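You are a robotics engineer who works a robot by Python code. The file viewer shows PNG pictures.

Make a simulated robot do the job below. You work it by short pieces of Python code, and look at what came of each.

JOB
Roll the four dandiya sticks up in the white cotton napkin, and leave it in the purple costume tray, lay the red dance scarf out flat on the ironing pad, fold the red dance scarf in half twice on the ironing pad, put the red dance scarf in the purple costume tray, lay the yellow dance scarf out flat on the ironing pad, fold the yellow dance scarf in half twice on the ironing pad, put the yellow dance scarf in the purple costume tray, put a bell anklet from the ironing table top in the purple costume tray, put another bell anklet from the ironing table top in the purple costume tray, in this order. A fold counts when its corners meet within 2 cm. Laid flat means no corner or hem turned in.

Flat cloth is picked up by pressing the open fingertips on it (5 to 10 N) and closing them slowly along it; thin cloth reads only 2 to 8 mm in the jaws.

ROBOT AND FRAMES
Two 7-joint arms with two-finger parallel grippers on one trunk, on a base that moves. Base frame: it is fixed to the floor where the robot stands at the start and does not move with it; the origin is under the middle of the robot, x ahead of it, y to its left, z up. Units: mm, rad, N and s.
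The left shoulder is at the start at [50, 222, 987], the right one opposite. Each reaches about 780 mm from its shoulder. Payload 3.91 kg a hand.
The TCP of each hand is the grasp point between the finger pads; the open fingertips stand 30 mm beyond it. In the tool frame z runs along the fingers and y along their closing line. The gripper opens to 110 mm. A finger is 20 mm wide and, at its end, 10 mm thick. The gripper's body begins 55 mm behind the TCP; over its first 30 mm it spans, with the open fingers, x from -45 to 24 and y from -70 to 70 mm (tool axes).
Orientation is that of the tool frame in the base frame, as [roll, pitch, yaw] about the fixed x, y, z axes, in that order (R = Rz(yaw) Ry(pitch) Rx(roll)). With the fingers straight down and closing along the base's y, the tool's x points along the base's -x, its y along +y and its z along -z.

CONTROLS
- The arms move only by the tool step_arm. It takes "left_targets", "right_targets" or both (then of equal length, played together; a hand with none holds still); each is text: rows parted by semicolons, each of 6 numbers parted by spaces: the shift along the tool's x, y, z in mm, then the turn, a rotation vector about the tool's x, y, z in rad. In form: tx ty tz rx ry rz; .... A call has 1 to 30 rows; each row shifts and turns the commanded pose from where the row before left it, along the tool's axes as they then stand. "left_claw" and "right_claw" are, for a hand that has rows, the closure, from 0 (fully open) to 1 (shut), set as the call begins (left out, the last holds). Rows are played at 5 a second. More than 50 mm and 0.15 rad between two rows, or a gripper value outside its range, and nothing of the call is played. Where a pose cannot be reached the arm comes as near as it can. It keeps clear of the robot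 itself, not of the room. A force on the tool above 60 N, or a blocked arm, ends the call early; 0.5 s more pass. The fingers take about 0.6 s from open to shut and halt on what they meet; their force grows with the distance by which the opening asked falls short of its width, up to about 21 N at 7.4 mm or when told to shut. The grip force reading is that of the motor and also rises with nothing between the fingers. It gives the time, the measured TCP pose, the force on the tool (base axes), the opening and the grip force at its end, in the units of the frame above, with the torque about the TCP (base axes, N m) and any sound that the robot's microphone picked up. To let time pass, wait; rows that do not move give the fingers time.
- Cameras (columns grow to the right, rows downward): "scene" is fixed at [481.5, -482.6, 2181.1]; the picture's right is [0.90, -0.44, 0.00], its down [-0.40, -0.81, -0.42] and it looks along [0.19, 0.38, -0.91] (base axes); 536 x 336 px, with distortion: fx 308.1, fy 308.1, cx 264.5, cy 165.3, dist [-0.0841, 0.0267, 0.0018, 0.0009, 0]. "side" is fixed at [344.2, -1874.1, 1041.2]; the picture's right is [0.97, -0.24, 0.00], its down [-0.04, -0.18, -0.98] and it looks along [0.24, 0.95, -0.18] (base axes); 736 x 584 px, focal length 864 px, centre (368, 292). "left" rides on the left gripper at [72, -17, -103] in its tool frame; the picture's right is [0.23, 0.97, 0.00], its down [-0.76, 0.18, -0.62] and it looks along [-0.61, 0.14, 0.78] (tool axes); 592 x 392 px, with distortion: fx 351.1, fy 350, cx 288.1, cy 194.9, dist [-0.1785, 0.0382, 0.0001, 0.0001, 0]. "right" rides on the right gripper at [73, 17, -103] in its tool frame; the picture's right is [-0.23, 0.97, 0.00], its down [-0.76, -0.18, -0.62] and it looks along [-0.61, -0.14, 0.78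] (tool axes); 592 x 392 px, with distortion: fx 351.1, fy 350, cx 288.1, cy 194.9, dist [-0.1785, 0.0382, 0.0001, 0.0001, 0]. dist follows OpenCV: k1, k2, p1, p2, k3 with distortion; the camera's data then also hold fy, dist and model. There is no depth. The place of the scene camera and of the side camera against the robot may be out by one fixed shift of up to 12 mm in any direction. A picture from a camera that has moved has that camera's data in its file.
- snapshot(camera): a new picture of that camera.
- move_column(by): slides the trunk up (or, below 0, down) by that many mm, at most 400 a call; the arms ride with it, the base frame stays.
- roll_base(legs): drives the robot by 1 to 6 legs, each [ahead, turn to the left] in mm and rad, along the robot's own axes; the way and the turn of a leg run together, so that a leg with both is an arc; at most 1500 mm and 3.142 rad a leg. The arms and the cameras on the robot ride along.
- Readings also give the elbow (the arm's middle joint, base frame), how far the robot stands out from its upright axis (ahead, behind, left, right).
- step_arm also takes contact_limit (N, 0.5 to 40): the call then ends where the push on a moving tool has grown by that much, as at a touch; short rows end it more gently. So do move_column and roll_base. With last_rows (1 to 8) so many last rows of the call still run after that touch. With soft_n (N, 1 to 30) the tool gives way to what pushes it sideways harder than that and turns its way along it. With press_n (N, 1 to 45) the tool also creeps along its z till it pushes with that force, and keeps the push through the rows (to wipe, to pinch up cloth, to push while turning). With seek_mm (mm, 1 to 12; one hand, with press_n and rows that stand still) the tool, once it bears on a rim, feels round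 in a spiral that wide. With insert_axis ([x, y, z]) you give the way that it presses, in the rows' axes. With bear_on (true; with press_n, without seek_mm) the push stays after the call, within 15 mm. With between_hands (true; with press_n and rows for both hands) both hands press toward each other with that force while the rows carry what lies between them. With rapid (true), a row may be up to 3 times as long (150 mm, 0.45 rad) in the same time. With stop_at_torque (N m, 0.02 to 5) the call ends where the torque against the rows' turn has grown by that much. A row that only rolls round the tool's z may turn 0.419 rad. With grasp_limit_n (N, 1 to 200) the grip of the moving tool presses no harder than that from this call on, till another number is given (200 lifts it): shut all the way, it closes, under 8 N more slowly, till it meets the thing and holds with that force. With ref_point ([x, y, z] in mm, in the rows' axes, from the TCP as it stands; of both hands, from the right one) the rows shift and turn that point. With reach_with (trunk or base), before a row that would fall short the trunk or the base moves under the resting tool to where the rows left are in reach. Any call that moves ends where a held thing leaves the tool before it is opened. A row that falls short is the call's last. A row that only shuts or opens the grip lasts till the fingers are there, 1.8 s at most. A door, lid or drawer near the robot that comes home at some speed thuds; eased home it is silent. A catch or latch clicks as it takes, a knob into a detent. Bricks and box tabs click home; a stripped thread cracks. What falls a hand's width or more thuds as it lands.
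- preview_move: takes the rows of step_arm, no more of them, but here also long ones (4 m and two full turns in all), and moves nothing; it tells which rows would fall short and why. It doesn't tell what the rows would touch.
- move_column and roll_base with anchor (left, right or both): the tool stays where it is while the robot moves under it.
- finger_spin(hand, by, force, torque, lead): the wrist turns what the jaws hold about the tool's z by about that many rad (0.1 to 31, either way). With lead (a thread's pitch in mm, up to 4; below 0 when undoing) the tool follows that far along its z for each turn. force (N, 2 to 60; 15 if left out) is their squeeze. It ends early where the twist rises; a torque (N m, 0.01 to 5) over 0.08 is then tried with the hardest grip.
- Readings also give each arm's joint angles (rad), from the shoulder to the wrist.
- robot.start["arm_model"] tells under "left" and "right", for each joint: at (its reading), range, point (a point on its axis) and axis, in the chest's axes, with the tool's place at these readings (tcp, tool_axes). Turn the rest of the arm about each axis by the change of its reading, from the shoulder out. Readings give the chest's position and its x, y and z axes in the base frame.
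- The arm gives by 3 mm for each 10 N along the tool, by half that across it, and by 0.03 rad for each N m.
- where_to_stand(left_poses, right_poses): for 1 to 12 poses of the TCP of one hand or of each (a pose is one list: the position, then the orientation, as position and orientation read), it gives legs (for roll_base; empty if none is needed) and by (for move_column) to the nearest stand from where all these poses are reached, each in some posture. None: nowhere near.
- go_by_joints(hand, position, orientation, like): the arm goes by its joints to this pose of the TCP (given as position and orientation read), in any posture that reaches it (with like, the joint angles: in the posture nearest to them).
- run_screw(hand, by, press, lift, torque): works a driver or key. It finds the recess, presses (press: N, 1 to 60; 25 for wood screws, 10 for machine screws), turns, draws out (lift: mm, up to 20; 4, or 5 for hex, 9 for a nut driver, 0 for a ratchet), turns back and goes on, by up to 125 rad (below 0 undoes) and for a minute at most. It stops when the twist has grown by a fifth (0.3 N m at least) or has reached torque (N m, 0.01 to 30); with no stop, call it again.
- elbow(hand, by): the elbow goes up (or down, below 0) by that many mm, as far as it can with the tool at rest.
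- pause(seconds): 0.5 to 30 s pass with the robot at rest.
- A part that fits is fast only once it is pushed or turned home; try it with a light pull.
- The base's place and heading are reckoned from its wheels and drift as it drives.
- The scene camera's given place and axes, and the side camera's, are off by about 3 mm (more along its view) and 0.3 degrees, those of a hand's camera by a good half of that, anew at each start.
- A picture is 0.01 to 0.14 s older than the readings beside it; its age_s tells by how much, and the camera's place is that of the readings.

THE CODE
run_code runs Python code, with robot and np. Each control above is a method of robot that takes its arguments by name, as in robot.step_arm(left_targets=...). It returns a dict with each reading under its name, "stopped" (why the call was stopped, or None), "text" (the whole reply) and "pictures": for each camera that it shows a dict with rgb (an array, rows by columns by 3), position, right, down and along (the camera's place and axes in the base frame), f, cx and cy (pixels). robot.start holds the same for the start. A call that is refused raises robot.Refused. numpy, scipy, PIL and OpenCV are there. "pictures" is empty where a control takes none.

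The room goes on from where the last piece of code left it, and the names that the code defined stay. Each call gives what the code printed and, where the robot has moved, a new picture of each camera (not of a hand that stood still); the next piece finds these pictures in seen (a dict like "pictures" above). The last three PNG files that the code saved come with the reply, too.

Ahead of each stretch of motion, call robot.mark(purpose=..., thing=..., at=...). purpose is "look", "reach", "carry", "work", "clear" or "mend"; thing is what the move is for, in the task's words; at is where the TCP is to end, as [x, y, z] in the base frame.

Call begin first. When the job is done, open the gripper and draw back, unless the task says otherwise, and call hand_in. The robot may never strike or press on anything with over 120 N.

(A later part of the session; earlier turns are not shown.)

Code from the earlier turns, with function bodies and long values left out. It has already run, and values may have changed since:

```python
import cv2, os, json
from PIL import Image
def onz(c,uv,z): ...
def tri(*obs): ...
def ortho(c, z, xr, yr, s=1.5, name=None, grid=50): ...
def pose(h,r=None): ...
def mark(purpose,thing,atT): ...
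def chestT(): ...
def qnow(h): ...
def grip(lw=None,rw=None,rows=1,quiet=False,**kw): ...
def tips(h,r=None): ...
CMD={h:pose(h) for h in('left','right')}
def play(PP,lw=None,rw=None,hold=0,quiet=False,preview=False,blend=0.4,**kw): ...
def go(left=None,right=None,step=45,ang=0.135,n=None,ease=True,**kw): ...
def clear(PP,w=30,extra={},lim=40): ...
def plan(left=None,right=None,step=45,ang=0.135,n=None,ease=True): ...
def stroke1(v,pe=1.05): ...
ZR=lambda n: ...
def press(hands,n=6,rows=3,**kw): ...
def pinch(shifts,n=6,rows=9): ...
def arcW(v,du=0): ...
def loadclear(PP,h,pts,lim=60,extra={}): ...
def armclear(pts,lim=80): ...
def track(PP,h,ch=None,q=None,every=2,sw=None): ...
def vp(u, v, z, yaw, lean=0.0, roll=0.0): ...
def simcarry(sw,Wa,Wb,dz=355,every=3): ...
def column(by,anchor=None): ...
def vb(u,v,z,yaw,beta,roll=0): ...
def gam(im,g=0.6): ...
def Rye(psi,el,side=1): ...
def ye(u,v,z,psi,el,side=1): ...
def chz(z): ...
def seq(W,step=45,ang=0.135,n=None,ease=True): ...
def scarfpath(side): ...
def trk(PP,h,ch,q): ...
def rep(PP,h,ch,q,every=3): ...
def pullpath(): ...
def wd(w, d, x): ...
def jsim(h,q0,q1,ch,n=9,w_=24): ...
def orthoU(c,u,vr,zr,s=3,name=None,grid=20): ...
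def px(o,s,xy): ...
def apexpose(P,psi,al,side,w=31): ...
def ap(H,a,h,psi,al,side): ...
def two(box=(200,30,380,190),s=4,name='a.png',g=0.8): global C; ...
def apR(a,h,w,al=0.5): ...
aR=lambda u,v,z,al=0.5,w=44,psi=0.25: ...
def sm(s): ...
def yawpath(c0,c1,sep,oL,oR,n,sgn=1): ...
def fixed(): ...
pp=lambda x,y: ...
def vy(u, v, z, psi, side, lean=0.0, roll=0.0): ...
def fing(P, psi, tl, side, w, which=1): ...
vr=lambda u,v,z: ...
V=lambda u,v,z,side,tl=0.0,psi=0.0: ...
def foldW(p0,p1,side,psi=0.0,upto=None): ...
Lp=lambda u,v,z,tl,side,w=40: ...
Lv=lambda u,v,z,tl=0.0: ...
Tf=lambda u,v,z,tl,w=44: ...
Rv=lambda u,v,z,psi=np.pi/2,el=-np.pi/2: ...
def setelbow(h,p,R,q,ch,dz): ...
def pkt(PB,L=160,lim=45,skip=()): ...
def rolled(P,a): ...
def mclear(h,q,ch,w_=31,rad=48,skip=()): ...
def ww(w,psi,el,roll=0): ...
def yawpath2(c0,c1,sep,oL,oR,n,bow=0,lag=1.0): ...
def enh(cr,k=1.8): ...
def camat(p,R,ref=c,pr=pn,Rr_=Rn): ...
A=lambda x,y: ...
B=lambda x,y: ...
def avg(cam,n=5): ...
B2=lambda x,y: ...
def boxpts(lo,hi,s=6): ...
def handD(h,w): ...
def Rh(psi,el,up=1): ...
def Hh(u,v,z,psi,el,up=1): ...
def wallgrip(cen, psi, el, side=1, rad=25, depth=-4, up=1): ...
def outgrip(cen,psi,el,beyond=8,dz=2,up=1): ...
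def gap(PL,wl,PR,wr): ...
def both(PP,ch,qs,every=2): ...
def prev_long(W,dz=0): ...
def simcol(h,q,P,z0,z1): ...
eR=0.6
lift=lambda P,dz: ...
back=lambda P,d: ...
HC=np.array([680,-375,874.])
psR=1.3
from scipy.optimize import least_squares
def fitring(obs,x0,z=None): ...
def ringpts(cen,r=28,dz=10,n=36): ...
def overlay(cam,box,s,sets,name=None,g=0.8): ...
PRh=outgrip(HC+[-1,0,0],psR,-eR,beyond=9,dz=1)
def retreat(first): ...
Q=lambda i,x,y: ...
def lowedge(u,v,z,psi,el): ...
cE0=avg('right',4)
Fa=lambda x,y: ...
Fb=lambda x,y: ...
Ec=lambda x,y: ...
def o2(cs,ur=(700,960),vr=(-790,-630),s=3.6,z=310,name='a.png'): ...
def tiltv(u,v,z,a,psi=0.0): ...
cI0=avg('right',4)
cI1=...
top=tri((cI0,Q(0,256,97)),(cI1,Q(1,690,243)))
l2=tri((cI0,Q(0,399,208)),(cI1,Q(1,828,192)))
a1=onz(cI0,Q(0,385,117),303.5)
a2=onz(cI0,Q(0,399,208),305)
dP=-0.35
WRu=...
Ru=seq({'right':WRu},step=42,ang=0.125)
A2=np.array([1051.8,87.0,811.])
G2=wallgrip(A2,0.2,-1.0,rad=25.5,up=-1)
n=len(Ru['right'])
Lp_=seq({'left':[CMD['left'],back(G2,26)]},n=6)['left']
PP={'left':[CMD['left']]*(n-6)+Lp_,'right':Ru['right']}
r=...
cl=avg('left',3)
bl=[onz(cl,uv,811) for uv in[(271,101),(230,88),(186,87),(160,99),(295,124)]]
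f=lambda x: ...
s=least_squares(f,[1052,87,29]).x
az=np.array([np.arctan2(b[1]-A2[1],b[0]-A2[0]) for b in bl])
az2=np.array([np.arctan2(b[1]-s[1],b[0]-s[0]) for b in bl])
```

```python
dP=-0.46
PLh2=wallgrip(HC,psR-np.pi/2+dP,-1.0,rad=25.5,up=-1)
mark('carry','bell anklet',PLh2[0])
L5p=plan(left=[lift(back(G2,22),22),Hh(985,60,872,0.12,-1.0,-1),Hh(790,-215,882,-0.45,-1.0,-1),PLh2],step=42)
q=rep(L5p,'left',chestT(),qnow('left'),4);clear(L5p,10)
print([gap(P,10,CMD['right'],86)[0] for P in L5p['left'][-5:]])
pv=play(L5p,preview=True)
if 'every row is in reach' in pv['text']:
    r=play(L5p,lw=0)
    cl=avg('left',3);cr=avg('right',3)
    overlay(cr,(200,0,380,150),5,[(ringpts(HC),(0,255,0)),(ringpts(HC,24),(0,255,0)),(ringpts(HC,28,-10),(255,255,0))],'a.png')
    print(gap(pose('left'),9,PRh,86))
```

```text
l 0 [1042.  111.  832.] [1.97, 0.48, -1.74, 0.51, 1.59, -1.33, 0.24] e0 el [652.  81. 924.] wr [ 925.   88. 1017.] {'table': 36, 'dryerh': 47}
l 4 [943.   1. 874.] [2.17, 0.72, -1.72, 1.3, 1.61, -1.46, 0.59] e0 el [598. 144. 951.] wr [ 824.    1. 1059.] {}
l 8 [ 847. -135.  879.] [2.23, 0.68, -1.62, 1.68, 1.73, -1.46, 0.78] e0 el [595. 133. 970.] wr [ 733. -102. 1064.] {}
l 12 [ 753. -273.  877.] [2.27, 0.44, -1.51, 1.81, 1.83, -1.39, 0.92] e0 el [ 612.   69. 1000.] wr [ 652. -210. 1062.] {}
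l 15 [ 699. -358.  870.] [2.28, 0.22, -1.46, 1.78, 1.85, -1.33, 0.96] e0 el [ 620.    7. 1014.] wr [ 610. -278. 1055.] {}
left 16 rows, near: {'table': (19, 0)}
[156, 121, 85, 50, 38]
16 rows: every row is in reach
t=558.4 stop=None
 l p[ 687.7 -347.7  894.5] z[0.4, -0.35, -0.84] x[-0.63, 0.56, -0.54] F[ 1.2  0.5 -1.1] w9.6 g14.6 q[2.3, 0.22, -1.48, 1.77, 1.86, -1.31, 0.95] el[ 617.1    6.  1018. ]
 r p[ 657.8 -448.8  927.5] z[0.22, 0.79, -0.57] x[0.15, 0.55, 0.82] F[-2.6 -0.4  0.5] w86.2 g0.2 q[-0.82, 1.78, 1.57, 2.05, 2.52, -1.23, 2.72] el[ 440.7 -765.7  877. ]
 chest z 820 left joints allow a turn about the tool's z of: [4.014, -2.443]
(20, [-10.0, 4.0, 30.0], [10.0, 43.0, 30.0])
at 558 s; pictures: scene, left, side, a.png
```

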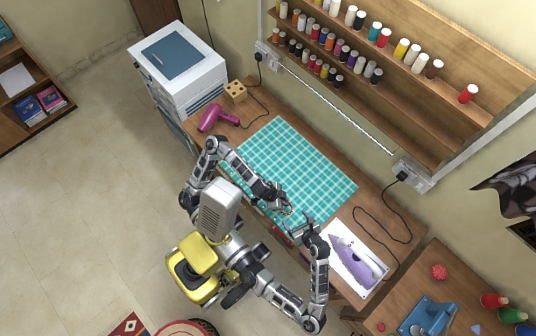

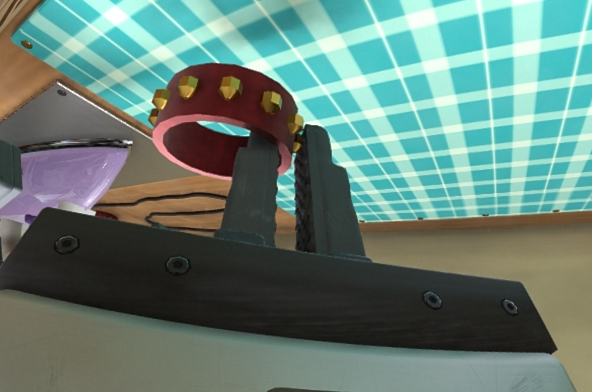

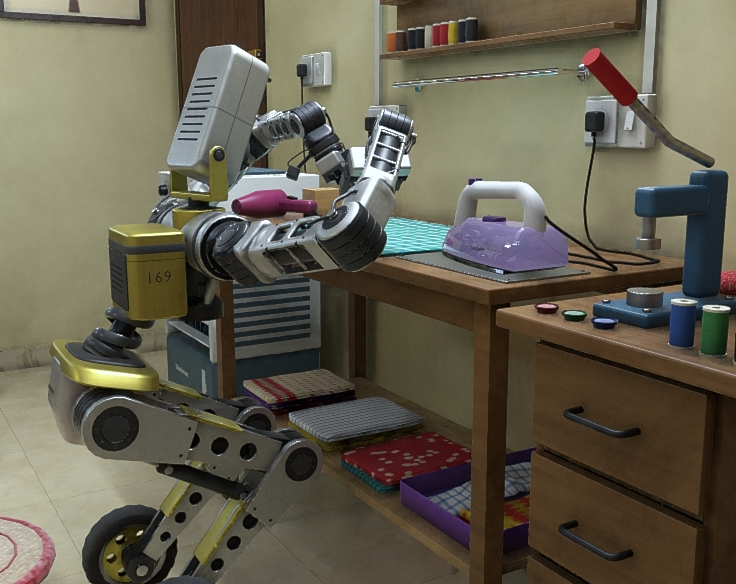

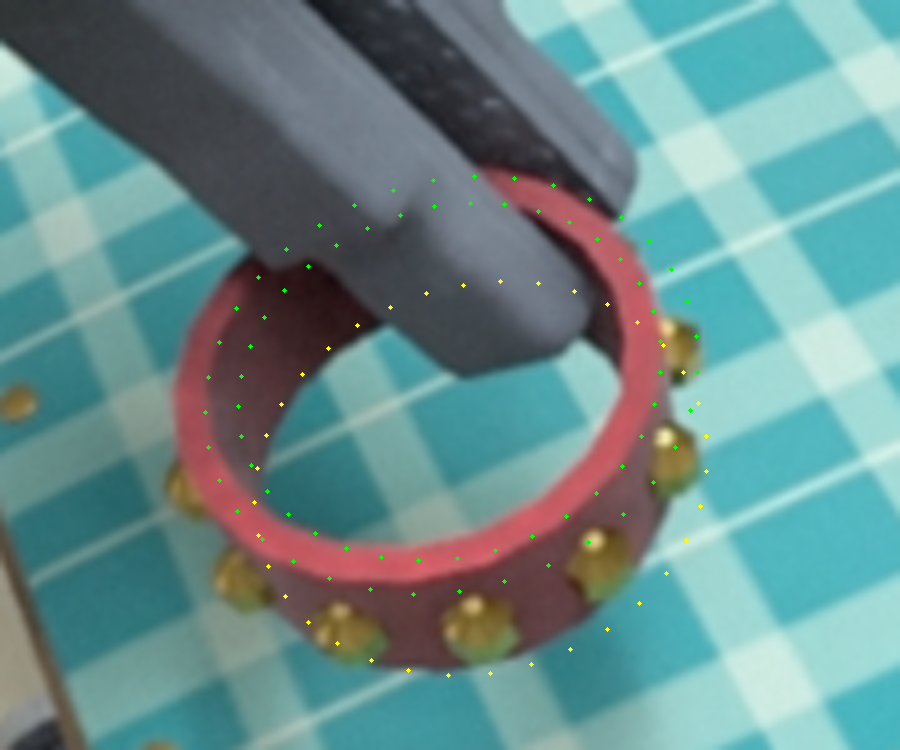

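```python
rp=[px((200,0),5,p) for p in[(175,400),(192,325),(240,265),(190,480),(260,550),(400,582),(520,555),(610,490),(662,400),(660,300),(600,205),(510,168)]]
lp=[(152,135),(157,120),(180,113),(210,116),(245,126),(165,157),(190,170),(215,177)]
x,e=fitring([(cr,rp),(cl,lp)],[680,-375,28,884]);print(x,e,fitring([(cr,rp)],[680,-375,28,884],884))
x2,e2=fitring([(cr,rp)],[680,-375,28,884],884)
HC2=np.array([x2[0],x2[1],874.])
PRh2=outgrip(HC2,psR,-eR,beyond=10,dz=1.5)
print(gap(pose('left'),9,PRh2,86),gap(pose('left'),9,PRh2,61))
mark('reach','bell anklet',PRh2[0])
r=go(right=[back(PRh2,22)],step=30,rw=86,quiet=True)
r=go(right=[PRh2],n=3,rw=86,contact_limit=7)
if not r['stopped']:
    r=grip(rw=0,rows=1,grasp_limit_n=15)
cl=avg('left',3);cr=avg('right',3)
Image.fromarray(np.vstack([gam(cl['rgb'],0.8),gam(cr['rgb'],0.8)])).save('a.png')
```

```text
[ 677.7 -373.2   27.8  885.5] 2.1 (array([ 677.8, -372. ,   28.4]), np.float64(0.8))
(17, [-10.0, 4.0, 30.0], [10.0, 43.0, 30.0]) (7, [-10.0, 4.0, 30.0], [10.0, 30.0, 30.0])
t=560.6 stop=None
 l p[ 687.9 -347.4  894.6] z[0.4, -0.35, -0.84] x[-0.63, 0.56, -0.54] F[ 1.3  0.1 -1. ] w9.6 g14.2 q[2.3, 0.22, -1.48, 1.77, 1.86, -1.31, 0.95] el[ 617.1    6.  1018. ]
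 r p[ 673.5 -387.8  886.3] z[0.22, 0.79, -0.57] x[0.15, 0.55, 0.82] F[-2.5 -0.7  0.3] w86.2 g0.0 q[-0.8, 1.9, 1.4, 2.18, 2.43, -0.96, 2.76] el[ 465.9 -754.4  899. ]
 chest z 820 right joints allow a turn about the tool's z of: [0.524, -5.76]
t=562.0 stop=None
 l p[ 687.9 -347.4  894.4] z[0.4, -0.35, -0.84] x[-0.63, 0.56, -0.54] F[ 1.3  0.2 -1.1] w9.6 g14.5 q[2.3, 0.22, -1.48, 1.77, 1.86, -1.31, 0.95] el[ 617.1    6.  1018. ]
 r p[ 673.5 -387.8  886.3] z[0.22, 0.79, -0.57] x[0.15, 0.55, 0.82] F[-2.4 -0.6  0.4] w60.6 g13.9 q[-0.8, 1.9, 1.4, 2.18, 2.43, -0.96, 2.76] el[ 465.9 -754.4  899. ]
 chest z 820 right joints allow a turn about the tool's z of: [0.524, -5.76]
at 562 s; pictures: scene, right, side, a.png
```

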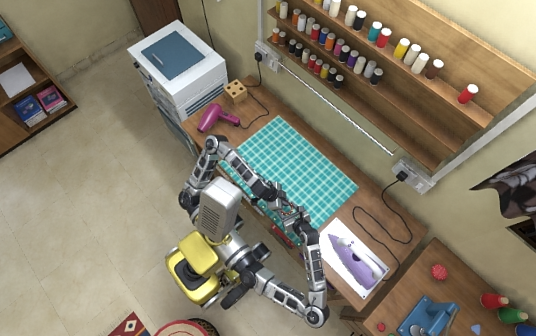

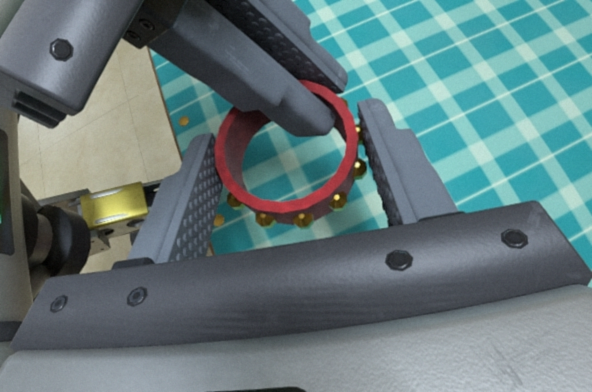

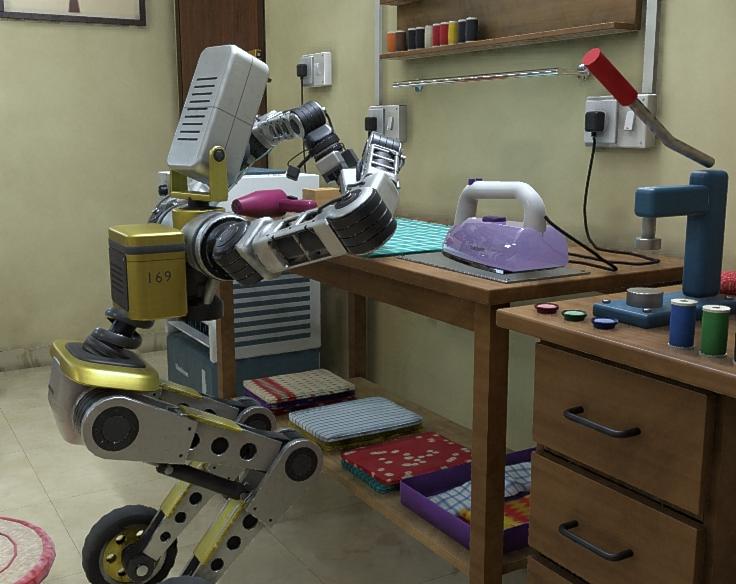

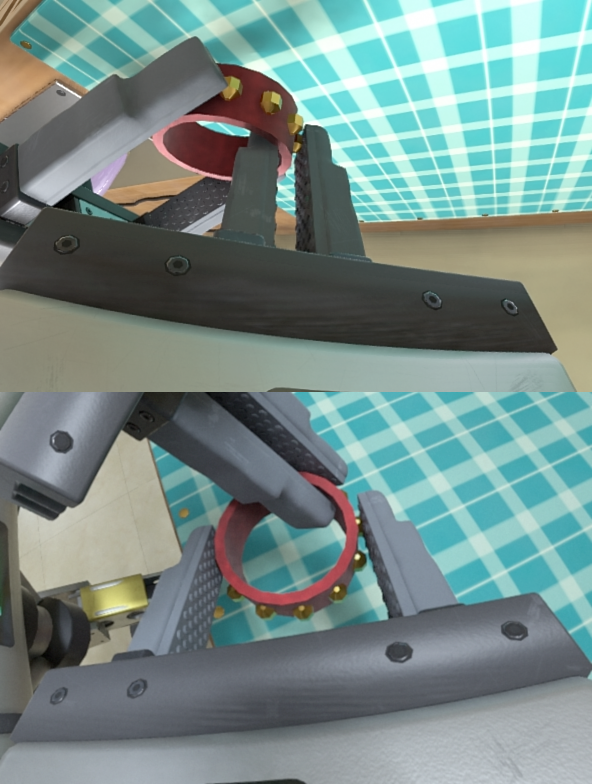

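```python
PLc=CMD['left'];PRc=CMD['right']
print([gap(back(PLc,d),27,PRc,61)[0] for d in(0,10,20,32)])
mark('clear','bell anklet',back(PLc,32)[0])
r=play({'left':[PLc,PLc,back(PLc,13),back(PLc,32)]},lw=27)
cr=avg('right',2);Image.fromarray(gam(cr['rgb'],0.8)).save('a.png')
R1c=np.array([911,-749.]);corner=np.array([932,-651.])
res=[]
Hd=handD('right',68)
for uc in range(900,966,5):
  for vc in range(-690,-659,3):
    for ps in(-0.6,-0.45,-0.3,-0.15):
        P=outgrip((uc,vc,319),ps,-0.63,beyond=10,dz=1.5);H_=Hd@P[1].T+P[0]
        lo=H_[H_[:,2]<338]
        d1=np.hypot(np.maximum(np.linalg.norm(H_[:,:2]-R1c,axis=1)-32,0),np.maximum(H_[:,2]-332,0)).min()
        d2=(-632-lo[:,1]).min()
        dr=np.hypot(uc-R1c[0],vc-R1c[1])-63
        dc=np.hypot(uc-corner[0],vc-corner[1])-28
        wr=P[0]-190*P[1][:,2];dist=np.linalg.norm(wr-[387,-478,820])
        if d1>2 and d2>0 and dr>4 and dc<12:res.append((round(min(d1,d2),1),uc,vc,ps,round(d1),round(d2),round(dc),round(dist)))
for x in sorted(res,reverse=True)[:25]:print(x)
```

```text
[12, 12, 14, 16]
t=563.5 stop=None
 l p[ 674.1 -336.   921.6] z[0.4, -0.35, -0.84] x[-0.63, 0.57, -0.54] F[ 1.3 -0.3 -3. ] w26.6 g0.0 q[2.34, 0.24, -1.42, 1.76, 1.92, -1.38, 0.94] el[ 608.    13.9 1026. ]
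 r p[ 673.5 -387.7  886.1] z[0.22, 0.79, -0.57] x[0.15, 0.55, 0.82] F[-2.5 -0.4  0.1] w60.6 g14.3 q[-0.8, 1.9, 1.4, 2.18, 2.43, -0.96, 2.76] el[ 465.9 -754.4  899. ]
 chest z 820 left joints allow a turn about the tool's z of: [4.014, -2.443]
at 564 s; pictures: scene, left, side, a.png
```

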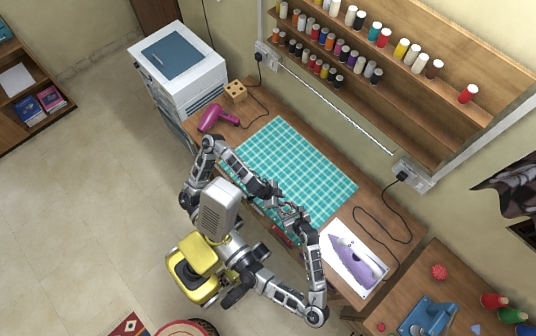

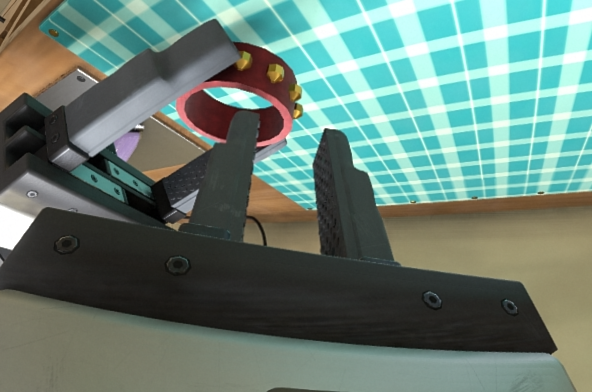

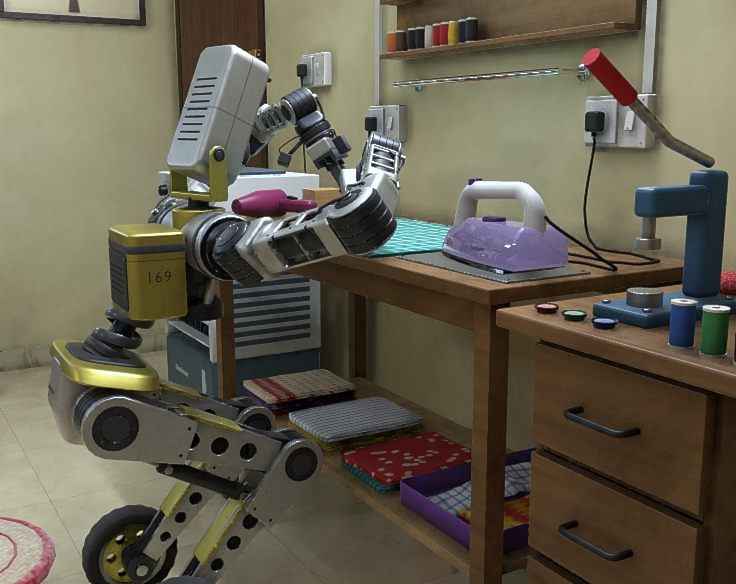

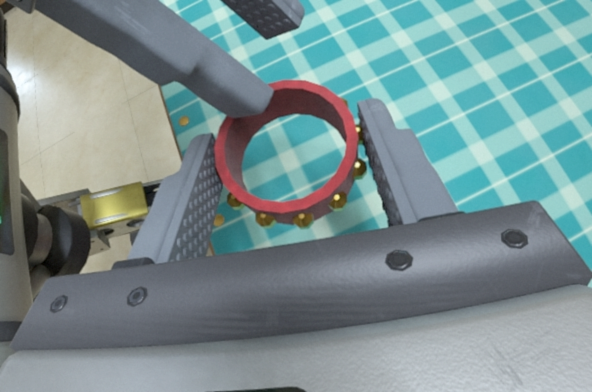

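```python
def heightmap(ca,cb,ur,vr,zs,s=2,win=31):
    best=None
    for z in zs:
        a=cv2.cvtColor(ortho(ca,z,ur,vr,s,None,grid=0),cv2.COLOR_RGB2GRAY).astype(np.float32);b=cv2.cvtColor(ortho(cb,z,ur,vr,s,None,grid=0),cv2.COLOR_RGB2GRAY).astype(np.float32)
        hp=lambda x:cv2.GaussianBlur(x,(0,0),1.2)-cv2.GaussianBlur(x,(0,0),8);a=hp(a);b=hp(b)
        bl=lambda x:cv2.blur(x,(win,win));n=bl(a*b)/np.sqrt(bl(a*a)*bl(b*b)+1e-3)
        if best is None:best=n;Z=np.full(n.shape,z,float)
        else:m_=n>best;best[m_]=n[m_];Z[m_]=z
    return Z,best
Z,bb=heightmap(cE0,cI1,(850,990),(-650,-540),np.arange(302,350,1.5))
print('v',list(range(-550,-640,-10)))
for u in range(980,855,-15):print(u,[int(Z[(990-u)*2,(-540-v)*2]) if bb[(990-u)*2,(-540-v)*2]>0.6 else 0 for v in range(-550,-640,-10)])
```

```text
v [-550, -560, -570, -580, -590, -600, -610, -620, -630]
980 [347, 336, 336, 335, 330, 327, 326, 326, 345]
965 [348, 336, 338, 335, 329, 327, 327, 327, 321]
950 [338, 336, 336, 330, 329, 327, 324, 324, 321]
935 [336, 338, 338, 333, 330, 326, 324, 323, 302]
920 [338, 339, 338, 335, 333, 329, 327, 324, 323]
905 [348, 339, 338, 336, 335, 332, 330, 321, 320]
890 [347, 341, 341, 341, 338, 333, 333, 323, 344]
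875 [338, 338, 344, 344, 339, 332, 327, 348, 0]
860 [341, 0, 0, 0, 342, 341, 0, 0, 0]
at 564 s; pictures: none, as the robot has not moved
```

```python
Hd=handD('right',69);Hd=Hd[Hd[:,2]>-130]
def rollclear(H_):
    v=H_[:,1];zt=np.minimum(322+0.35*(v+630),345)
    return np.where(v>-632,(H_[:,2]-zt),np.hypot(-632-v,np.maximum(H_[:,2]-321,0))).min()
res=[]
for uc in range(905,961,5):
  for vc in range(-688,-659,4):
    for ps in(-1.0,-0.8,-0.6,-0.4,-0.2,0):
      for el in(-0.63,-0.7):
        dr=np.hypot(uc-R1c[0],vc-R1c[1])-63;dc=np.hypot(uc-corner[0],vc-corner[1])-28
        if dr<5 or dc>12 or dc<-6:continue
        P=outgrip((uc,vc,319),ps,el,beyond=10,dz=1.5);H_=Hd@P[1].T+P[0]
        d1=np.hypot(np.maximum(np.linalg.norm(H_[:,:2]-R1c,axis=1)-32,0),np.maximum(H_[:,2]-332,0)).min();d2=rollclear(H_)
        wr=P[0]-190*P[1][:,2];dist=np.linalg.norm(wr-[387,-478,820])
        if dist<574:res.append((float(round(min(d1,d2),1)),uc,vc,ps,el,round(d1),round(d2),round(dc),round(dist)))
for x in sorted(res,reverse=True)[:20]:print(x)
```

```text
(0.5, 915, -680, -0.8, -0.7, 1, 1, 6, 560)
(0.5, 910, -680, -0.8, -0.7, 4, 1, 8, 556)
(0.5, 905, -680, -0.8, -0.7, 8, 1, 12, 552)
(0.3, 910, -680, -1.0, -0.7, 13, 0, 8, 572)
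(0.3, 905, -680, -1.0, -0.7, 15, 0, 12, 568)
(0.0, 945, -684, -0.6, -0.7, 0, 1, 7, 572)
(0.0, 945, -688, -0.2, -0.63, 0, 2, 11, 571)
(0.0, 945, -688, -0.2, -0.7, 0, 2, 11, 570)
(0.0, 945, -688, -0.4, -0.63, 0, 2, 11, 569)
(0.0, 945, -688, -0.4, -0.7, 0, 2, 11, 568)
(0.0, 945, -688, -0.6, -0.63, 0, 3, 11, 574)
(0.0, 945, -688, -0.6, -0.7, 0, 4, 11, 573)
(0.0, 940, -684, 0, -0.7, 0, 0, 6, 574)
(0.0, 940, -684, -0.6, -0.7, 0, 1, 6, 568)
(0.0, 935, -684, 0, -0.63, 0, 0, 5, 572)
(0.0, 935, -684, 0, -0.7, 0, 0, 5, 570)
(0.0, 935, -684, -0.6, -0.7, 0, 1, 5, 564)
(0.0, 930, -680, -0.8, -0.7, 0, 1, 1, 571)
(0.0, 925, -680, -0.8, -0.7, 0, 1, 2, 567)
(0.0, 920, -680, -0.8, -0.7, 0, 1, 3, 563)
at 564 s; pictures: none, as the robot has not moved
```

```python
T2=np.array([910,-679,322.])
PT2=outgrip(T2,-0.85,-0.69,beyond=10,dz=1.5)
WRd=[CMD['right'],back(PRh2,60),Hh(608,-528,900,1.15,-0.5),Hh(543,-625,856,0.82,-0.35),Hh(530,-688,745,0.48,-0.33),Hh(560,-696,580,0.25,-0.48),Hh(715,-695,465,-0.1,-0.58),Hh(835,-688,400,-0.55,-0.66),lift(PT2,42)]
Rd=seq({'right':WRd},step=42,ang=0.125);n=len(Rd['right'])
Ld=seq({'left':[CMD['left'],Hh(675,-300,935,-0.68,-1.0,-1),Hh(700,-160,975,-0.35,-1.0,-1)]},step=25)
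Ld['left']+=[Ld['left'][-1]]*(n-len(Ld['left']))
PP={'left':Ld['left'],'right':Rd['right']}
q=rep(Rd,'right',chestT(),qnow('right'),3);q=rep({'right':[lift(PT2,20),lift(PT2,-3)]},'right',chestT(),q,1)
rep(Ld,'left',chestT(),qnow('left'),9)
clear(PP,61,lim=50)
print([gap(a,80,b,61)[0] for a,b in zip([CMD['left']]+Ld['left'][:3],[CMD['right']]+Rd['right'][:3])])
pv=play({'right':Rd['right']+[lift(PT2,20),lift(PT2,-3)]},preview=True);pv=play(PP,preview=True)
```

```text
r 0 [ 674. -385.  885.] [-0.77, 1.85, 1.42, 2.14, 2.47, -1.05, 2.74] e0 el [ 453. -760.  892.] wr [ 626. -560. 1009.] {}
r 3 [ 628. -489.  901.] [-0.66, 1.49, 1.5, 2.13, 2.53, -1.36, 2.72] e0 el [ 378. -776.  817.] wr [ 559. -665. 1013.] {}
r 6 [ 569. -586.  873.] [-0.59, 1.05, 1.64, 2.15, 2.47, -1.61, 2.74] e0 el [ 306. -744.  712.] wr [ 451. -750.  961.] {}
r 9 [ 536. -660.  794.] [-0.55, 0.63, 1.7, 2.17, 2.27, -1.74, 2.6] e0 el [ 259. -665.  626.] wr [ 368. -782.  867.] {}
r 12 [ 542. -691.  678.] [-0.5, 0.28, 1.55, 2.21, 1.91, -1.72, 2.34] e0 el [ 250. -575.  573.] wr [ 354. -768.  762.] {}
r 15 [ 580. -696.  565.] [-0.42, 0.03, 1.3, 2.21, 1.47, -1.56, 2.15] e0 el [ 270. -503.  547.] wr [ 391. -735.  669.] {}
r 18 [ 679. -695.  492.] [-0.21, -0.1, 0.98, 2.13, 0.93, -1.28, 2.23] e0 el [ 334. -464.  527.] wr [ 492. -692.  608.] {'base': 40}
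r 21 [ 775. -692.  433.] [0.08, -0.27, 0.83, 1.9, 0.34, -0.96, 2.42] e0 el [ 423. -413.  531.] wr [ 605. -635.  561.] {'base': 44}
r 24 [ 870. -687.  382.] [0.52, -0.4, 1.02, 1.41, -0.43, -0.53, 2.85] e3 el [ 537. -381.  582.] wr [ 737. -580.  519.] {}
r 25 [ 902. -685.  366.] [0.84, -0.4, 1.45, 1.14, -0.89, -0.26, 3.0] e9 el [ 600. -385.  634.] wr [ 783. -567.  505.] {'table': 50, 'apron': 32}
r 26 [ 915. -685.  359.] [1.12, -0.32, 2.0, 1.01, -1.32, 0.01, 3.0] e0 el [ 644. -407.  687.] wr [ 803. -557.  499.] {'table': 0, 'apron': -31}
r 0 [ 915. -685.  337.] [1.15, -0.22, 2.24, 0.89, -1.36, 0.16, 2.85] e0 el [ 651. -434.  690.] wr [ 803. -557.  477.] {'table': -5, 'apron': -36}
r 1 [ 915. -685.  314.] [1.11, -0.13, 2.37, 0.74, -1.3, 0.25, 2.66] e0 el [ 647. -459.  676.] wr [ 803. -557.  454.] {'table': 5, 'apron': -24}
l 0 [ 684. -335.  906.] [2.35, 0.28, -1.41, 1.77, 1.94, -1.4, 0.93] e0 el [ 604.   24. 1028.] wr [ 594. -258. 1091.] {}
l 9 [ 700. -160.  975.] [2.49, 0.66, -1.4, 1.78, 2.02, -1.72, 0.95] e0 el [ 548.  130. 1019.] wr [ 588. -119. 1160.] {}
l 18 [ 700. -160.  975.] [2.49, 0.66, -1.4, 1.78, 2.02, -1.72, 0.95] e0 el [ 548.  130. 1019.] wr [ 588. -119. 1160.] {}
l 26 [ 700. -160.  975.] [2.49, 0.66, -1.4, 1.78, 2.02, -1.72, 0.95] e0 el [ 548.  130. 1019.] wr [ 588. -119. 1160.] {}
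left 27 rows, near: {}
right 27 rows, near: {'ironh': (48, 2), 'table': (44, 8), 'tray': (4, 26)}
hands apart 16.0
[2, 8, 48, 103]
29 rows: right hand would fall short: row 22, 23, 24, 25, 26, 27 (row 22: the arm would meet the robot's body; short by 22.0 mm and 0.07 rad; another posture of the arm reaches the last pose; with reach_with the robot looks for a place from which the rows are in reach)
27 rows: right hand would fall short: row 22, 23, 24, 25, 26, 27 (row 22: the arm would meet the robot's body; short by 22.0 mm and 0.07 rad; another posture of the arm reaches the last pose; with reach_with the robot looks for a place from which the rows are in reach)
at 564 s; pictures: scene, side
```

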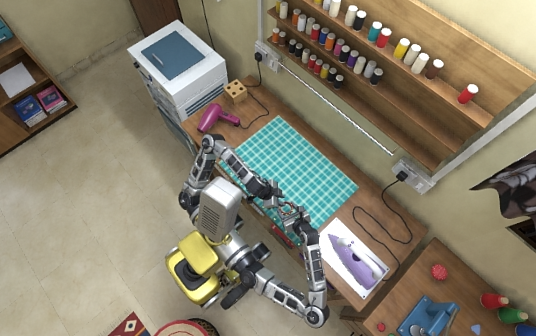

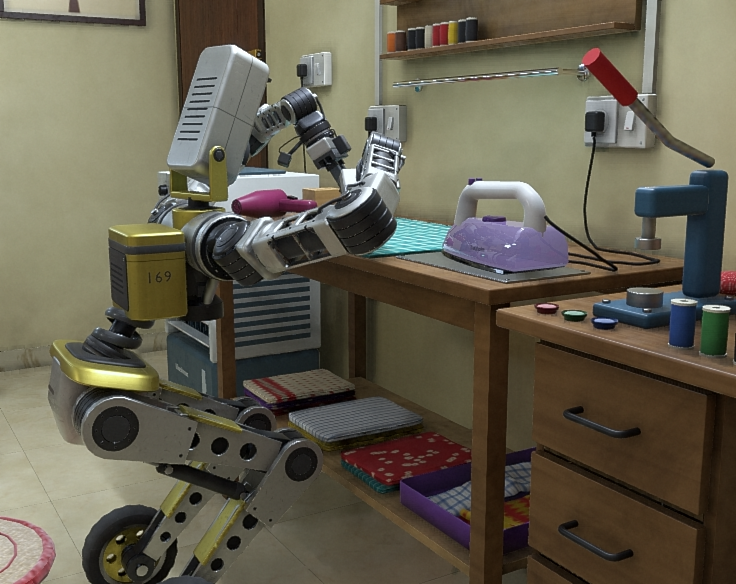

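```python
Hd=handD('right',68);Hd=Hd[Hd[:,2]>-130]
res=[]
for uc in range(880,966,4):
  for vc in range(-690,-659,2):
    for ps in(-0.45,-0.3,-0.15,0):
      for el in(-0.62,-0.7):
        dr=np.hypot(uc-R1c[0],vc-R1c[1])-63;dc=np.hypot(uc-corner[0],vc-corner[1])-28
        if dr<5 or dc>22 or dc<-6:continue
        P=outgrip((uc,vc,322 if uc<930 else 318),ps,el,beyond=10,dz=1.5);H_=Hd@P[1].T+P[0]
        d1=np.hypot(np.maximum(np.linalg.norm(H_[:,:2]-R1c,axis=1)-31.5,0),np.maximum(H_[:,2]-332,0)).min();d2=rollclear(H_)
        wr=P[0]-190*P[1][:,2];dist=np.linalg.norm(wr-[387,-478,820])
        if d1>=3:res.append((round(dc),uc,vc,ps,el,round(d1),round(d2),round(dist)))
for lim in(2,0,-2,-4,-6):
    print(lim,sorted([x for x in res if x[6]>=lim and x[7]<575])[:4])
print(sorted([x for x in res if x[6]>=0])[:6])
```

```text
2 []
0 []
-2 [(16, 896, -676, -0.45, -0.7, 3, -2, 529), (19, 892, -676, -0.45, -0.7, 6, -2, 526), (20, 892, -678, -0.45, -0.7, 4, -1, 527), (20, 892, -678, -0.45, -0.62, 4, -2, 528)]
-4 [(16, 896, -676, -0.45, -0.7, 3, -2, 529), (16, 896, -676, -0.45, -0.62, 3, -3, 531), (19, 892, -676, -0.45, -0.7, 6, -2, 526), (19, 892, -676, -0.45, -0.62, 6, -3, 528)]
-6 [(15, 896, -674, -0.45, -0.7, 5, -5, 528), (15, 896, -674, -0.45, -0.62, 5, -5, 530), (16, 896, -676, -0.45, -0.7, 3, -2, 529), (16, 896, -676, -0.45, -0.62, 3, -3, 531)]
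[]
at 564 s; pictures: none, as the robot has not moved
```

```python
T2=np.array([896,-676.5,322.])
for ps,el in[(-0.45,-0.68),(-0.4,-0.66)]:
    PT2=outgrip(T2,ps,el,beyond=10,dz=1.5)
    WRd=[CMD['right'],back(PRh2,60),Hh(608,-528,900,1.15,-0.5),Hh(543,-625,856,0.82,-0.35),Hh(530,-688,745,0.48,-0.33),Hh(560,-698,580,0.28,-0.48),Hh(715,-702,468,0.1,-0.58),Hh(840,-690,398,-0.12,-0.64),lift(PT2,40)]
    Rd=seq({'right':WRd},step=42,ang=0.125);n=len(Rd['right'])
    o=trk({'right':Rd['right']+[lift(PT2,20),lift(PT2,-3)]},'right',chestT(),qnow('right'))
    for x in o[17::2]+o[-1:]:print(x[0].round(2).tolist(),round(x[1]),x[2][3].round(),armclear(x[2],40))
    clear(Rd,61,lim=50)
    pv=play({'right':Rd['right']+[lift(PT2,20),lift(PT2,-3)]},preview=True)
```

```text
[-0.3, 0.05, 1.08, 2.09, 1.22, -1.44, 2.15] 0 [ 307. -509.  534.] {}
[-0.16, 0.03, 0.91, 1.94, 0.96, -1.28, 2.16] 0 [ 351. -503.  525.] {'base': 38}
[0.01, -0.02, 0.78, 1.77, 0.69, -1.09, 2.24] 0 [ 403. -486.  523.] {'base': 36}
[0.2, -0.08, 0.73, 1.53, 0.41, -0.88, 2.35] 0 [ 460. -468.  531.] {}
[0.4, -0.2, 0.82, 1.29, -0.0, -0.62, 2.59] 0 [ 516. -435.  555.] {'base': 35}
[0.46, -0.19, 0.86, 1.13, -0.09, -0.49, 2.65] 0 [ 529. -439.  561.] {'base': 27}
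[0.46, -0.15, 0.86, 1.01, -0.06, -0.4, 2.64] 0 [ 530. -451.  560.] {'base': 13}
right 27 rows, near: {'ironh': (48, 2), 'table': (44, 8), 'legR': (33, 19), 'tray': (2, 26), 'shelf': (49, 26)}
29 rows: right hand would fall short: row 25, 26, 27 (row 25: the arm would meet the robot's body; short by 7.0 mm and 0.035 rad; another posture of the arm reaches the last pose; with reach_with the robot looks for a place from which the rows are in reach)
[-0.27, 0.05, 1.04, 2.07, 1.16, -1.41, 2.15] 0 [ 317. -507.  532.] {}
[-0.12, 0.02, 0.87, 1.91, 0.9, -1.24, 2.18] 0 [ 363. -499.  524.] {'base': 37}
[0.06, -0.04, 0.76, 1.71, 0.62, -1.05, 2.26] 0 [ 418. -482.  524.] {'base': 37}
[0.25, -0.12, 0.74, 1.45, 0.32, -0.79, 2.4] 0 [ 476. -458.  536.] {'base': 39}
[0.43, -0.19, 0.83, 1.22, 0.0, -0.56, 2.57] 0 [ 522. -438.  557.] {'base': 33}
[0.43, -0.12, 0.81, 1.01, 0.08, -0.4, 2.54] 0 [ 522. -459.  555.] {'base': 8}
[0.43, -0.12, 0.81, 1.01, 0.08, -0.4, 2.54] 0 [ 522. -459.  555.] {'base': 8}
right 26 rows, near: {'ironh': (48, 2), 'table': (44, 8), 'legR': (34, 18), 'tray': (2, 25), 'shelf': (49, 25)}
28 rows: right hand would fall short: row 25 (row 25: the arm would meet the robot's body; short by 23.0 mm and 0.087 rad; another posture of the arm reaches the last pose; with reach_with the robot looks for a place from which the rows are in reach)
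at 564 s; pictures: scene, side
```

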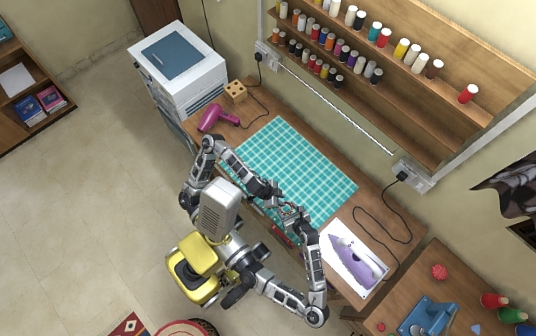

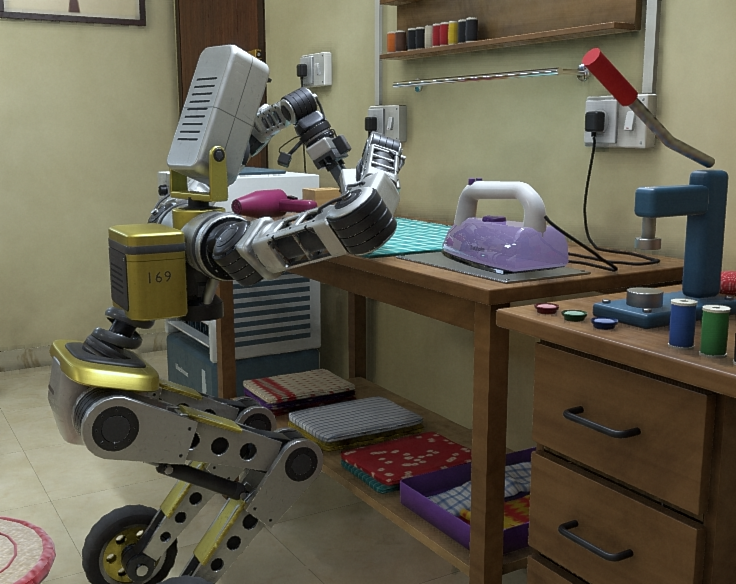

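```python
def route(start,dz,ps,el):
    PT=outgrip(T2,ps,el,beyond=10,dz=1.5)
    W=[start,lift(back(PRh2,60),dz*0.8),Hh(608,-528,900+dz*0.4,1.15,-0.5),Hh(543,-625,858,0.82,-0.35),Hh(530,-688,745,0.48,-0.33),Hh(560,-698,580,0.28,-0.48),Hh(715,-702,468,0.1,-0.58),Hh(835,-692,400,-0.1,-0.63),lift(PT,40)]
    return seq({'right':W},step=42,ang=0.125),PT
for dz in(45,60):
  for ps,el in[(-0.4,-0.66),(-0.3,-0.66)]:
    Rd,PT2=route(lift(CMD['right'],dz),dz,ps,el)
    o=trk({'right':Rd['right']+[lift(PT2,20),lift(PT2,-3)]},'right',chz(820+dz),qnow('right'))
    print(dz,ps)
    for x in o[-5::2]:print('  ',x[0].round(2).tolist(),round(x[1]),x[2][3].round(),armclear(x[2],40))
```

```text
45 -0.4
   [0.27, -0.1, 0.78, 1.27, 0.42, -0.65, 2.25] 0 [ 479. -465.  582.] {}
   [0.46, -0.15, 0.91, 1.0, 0.11, -0.4, 2.41] 0 [ 531. -452.  605.] {}
   [0.47, -0.02, 0.81, 0.7, 0.29, -0.2, 2.36] 0 [ 534. -489.  606.] {'base': 28}
45 -0.3
   [0.23, -0.06, 0.76, 1.3, 0.51, -0.72, 2.2] 0 [ 469. -474.  578.] {}
   [0.42, -0.09, 0.82, 1.0, 0.28, -0.47, 2.31] 0 [ 521. -469.  599.] {}
   [0.44, 0.04, 0.7, 0.7, 0.54, -0.27, 2.18] 0 [ 526. -505.  603.] {'base': 30}
60 -0.4
   [0.27, -0.08, 0.78, 1.2, 0.47, -0.61, 2.2] 0 [ 481. -470.  597.] {}
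   [0.47, -0.12, 0.92, 0.91, 0.17, -0.34, 2.36] 0 [ 534. -461.  621.] {}
   [0.49, 0.05, 0.7, 0.54, 0.46, -0.1, 2.3] 0 [ 538. -510.  625.] {'base': 36}
60 -0.3
   [0.24, -0.05, 0.76, 1.23, 0.55, -0.67, 2.15] 0 [ 470. -479.  594.] {}
   [0.43, -0.06, 0.82, 0.91, 0.34, -0.41, 2.25] 0 [ 523. -478.  615.] {}
   [0.46, 0.11, 0.57, 0.54, 0.83, -0.17, 2.02] 0 [ 531. -525.  623.] {}
at 564 s; pictures: none, as the robot has not moved
```

```python
mark('carry','bell anklet',outgrip(T2,-0.38,-0.67,beyond=10,dz=1.5)[0])
r=column(42)
Rd,PT2=route(CMD['right'],42,-0.38,-0.67);n=len(Rd['right'])
Ld=seq({'left':[CMD['left'],Hh(676,-300,965,-0.68,-1.0,-1),Hh(700,-160,985,-0.35,-1.0,-1)]},step=25)
Ld['left']+=[Ld['left'][-1]]*(n-len(Ld['left']))
PP={'left':Ld['left'],'right':Rd['right']}
clear(PP,61,lim=50)
print([gap(a,27,b,61)[0] for a,b in zip([CMD['left']]+Ld['left'][:3],[CMD['right']]+Rd['right'][:3])])
pv=play({'right':Rd['right']+[lift(PT2,20),lift(PT2,-3)]},preview=True);pv=play(PP,preview=True)
```

```text
t=564.6 stop=None
 l p[ 674.4 -335.9  962.5] z[0.4, -0.35, -0.85] x[-0.63, 0.57, -0.53] F[ 2.   0.3 -1.5] w26.6 g0.1 q[2.34, 0.25, -1.43, 1.76, 1.92, -1.37, 0.93] el[ 606.1   14.5 1069. ]
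 r p[ 673.5 -387.7  928.2] z[0.22, 0.79, -0.57] x[0.15, 0.55, 0.82] F[-2.5  1.1 -1.1] w60.6 g13.8 q[-0.8, 1.91, 1.4, 2.18, 2.43, -0.96, 2.76] el[ 465.9 -754.4  941. ]
 chest z 862 
left 26 rows, near: {}
right 26 rows, near: {'table': (44, 8), 'legR': (34, 18), 'tray': (2, 25), 'shelf': (49, 25)}
hands apart 19.0
[16, 33, 83, 143]
28 rows: right hand would fall short: row 25 (row 25: the arm would meet the robot's body; short by 23.0 mm and 0.07 rad; another posture of the arm reaches the last pose; with reach_with the robot looks for a place from which the rows are in reach)
26 rows: right hand would fall short: row 25 (row 25: the arm would meet the robot's body; short by 23.0 mm and 0.07 rad; another posture of the arm reaches the last pose; with reach_with the robot looks for a place from which the rows are in reach)
at 565 s; pictures: scene, right, left, side
```

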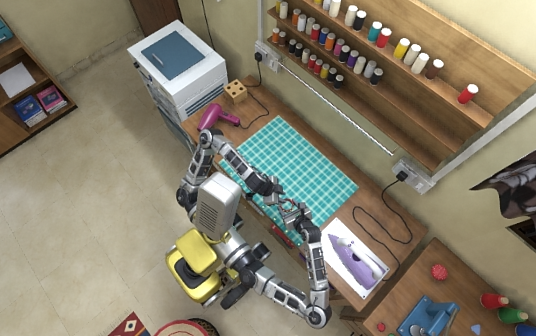

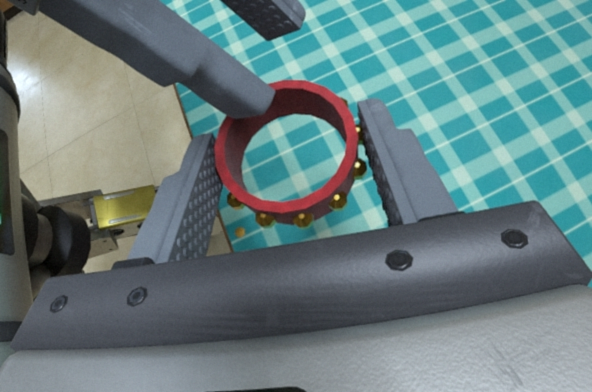

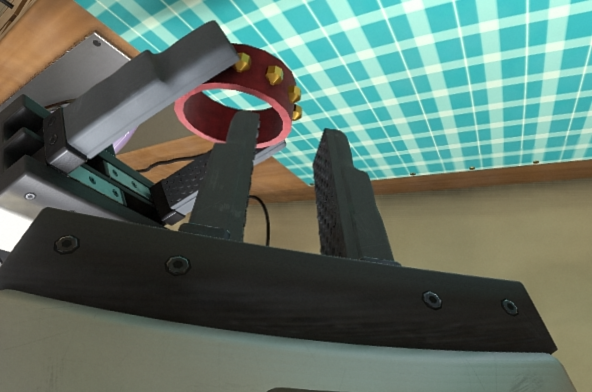

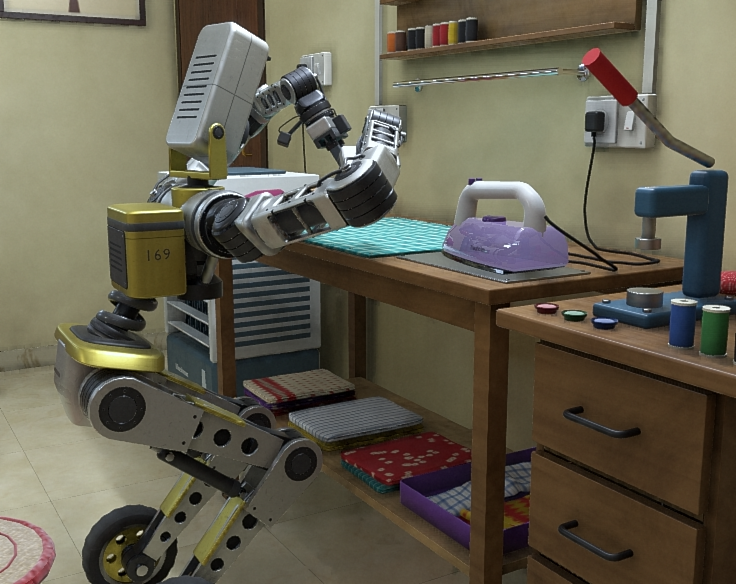

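```python
Wb=[CMD['right'],lift(back(PRh2,60),34),Hh(608,-528,917,1.15,-0.5),Hh(543,-625,858,0.82,-0.35),Hh(530,-688,745,0.48,-0.33),Hh(560,-698,580,0.28,-0.48),Hh(715,-702,468,0.1,-0.58)]
for nm,mid,ps,el in[('a',Hh(870,-690,385,-0.1,-0.64),-0.38,-0.67),('b',Hh(880,-690,378,-0.15,-0.64),-0.3,-0.67),('c',Hh(850,-700,390,-0.05,-0.62),-0.22,-0.66)]:
    PT=outgrip(T2,ps,el,beyond=10,dz=1.5)
    A_=seq({'right':Wb+[mid]},step=44,ang=0.13,ease=False)['right'];B_=seq({'right':[mid,lift(PT,36),lift(PT,14),lift(PT,-3)]},step=20,ang=0.07,ease=False)['right']
    print(nm,len(A_),len(B_),end=' ');pv=play({'right':A_+B_},preview=True)
```

```text
a 23 6 29 rows: right hand would fall short: row 25 (row 25: the arm would meet the robot's body; short by 12.0 mm and 0.07 rad; another posture of the arm reaches the last pose; with reach_with the robot looks for a place from which the rows are in reach)
b 23 5 28 rows: every row is in reach
c 22 6 28 rows: every row is in reach
at 565 s; pictures: scene, side
```

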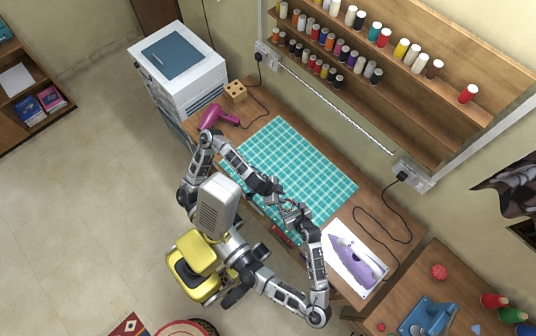

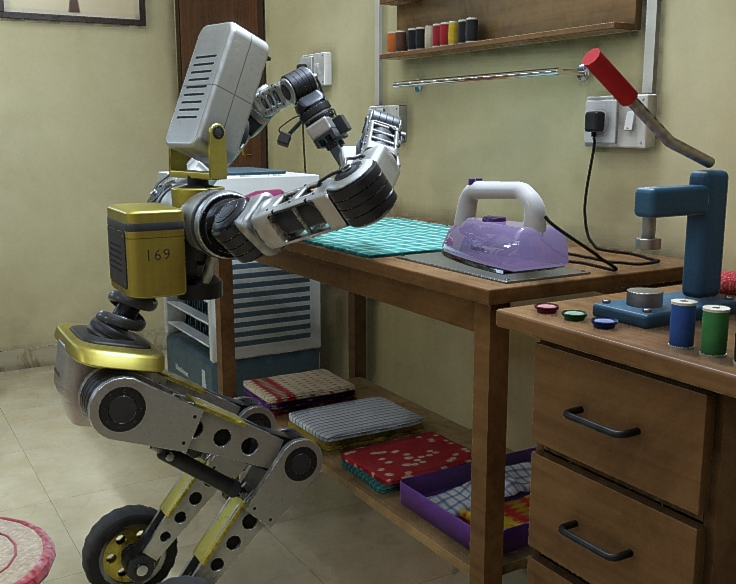

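```python
for uc,vc in[(896,-676.5),(893,-676),(890,-676),(893,-674),(896,-673)]:
    P=outgrip((uc,vc,322),-0.3,-0.67,beyond=10,dz=1.5);H_=Hd@P[1].T+P[0]
    print(uc,vc,np.hypot(np.maximum(np.linalg.norm(H_[:,:2]-R1c,axis=1)-31.5,0),np.maximum(H_[:,2]-332,0)).min().round(1),rollclear(H_).round(1),round(np.hypot(uc-corner[0],vc-corner[1])-28))
T2=np.array([893,-675,322.]);PT2=outgrip(T2,-0.3,-0.67,beyond=10,dz=1.5)
mid=Hh(876,-690,380,-0.15,-0.64)
A_=seq({'right':Wb+[mid]},step=43,ang=0.13)['right'][:-1];B_=seq({'right':[A_[-1],lift(PT2,34)]},step=18,ang=0.06,ease=False)['right']
Rd=A_+B_;n=len(Rd)
Ld=seq({'left':[CMD['left'],Hh(676,-300,965,-0.68,-1.0,-1),Hh(700,-160,985,-0.35,-1.0,-1)]},step=25)['left'];Ld+=[Ld[-1]]*(n-len(Ld))
PP={'left':Ld,'right':Rd}
pv=play({'right':Rd+[lift(PT2,14),lift(PT2,-3)]},preview=True)
if 'every row' in pv['text']:
    r=play(PP,lw=27,rw=0)
    cr=avg('right',4);cc=dict(cr);cc['rgb']=gam(cr['rgb'],0.55)
    Image.fromarray(cv2.resize(cc['rgb'][0:270,0:592],None,fx=2,fy=2,interpolation=cv2.INTER_CUBIC)).save('a.png')
    ortho(cc,316,(830,1000),(-800,-580),4,'b.png',grid=25)
```

```text
896 -676.5 0.0 -2.4 16
893 -676 0.6 -4.5 18
890 -676 2.3 -4.5 21
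893 -674 2.3 -9.5 17
896 -673 1.7 -12.0 14
30 rows: every row is in reach
t=570.7 stop=None
 l p[ 685.  -154.4 1009.9] z[0.51, -0.19, -0.84] x[-0.79, 0.29, -0.54] F[ 1.3 -0.4  0.1] w26.6 g0.1 q[2.46, 0.71, -1.43, 1.91, 2.0, -1.65, 1.0] el[ 548.9  141.9 1050. ]
 r p[ 878.1 -669.4  369.6] z[0.75, -0.23, -0.62] x[0.59, -0.19, 0.79] F[-2.4 -0.8  1.2] w60.6 g14.2 q[0.3, 0.06, 0.47, 1.0, 0.24, -0.42, 2.74] el[ 491.4 -506.3  584. ]
 chest z 862 left joints allow a turn about the tool's z of: [4.014, -2.094] | right joints allow a turn about the tool's z of: [0.0, -6.283]
at 571 s; pictures: scene, right, left, side, a.png, b.png
```

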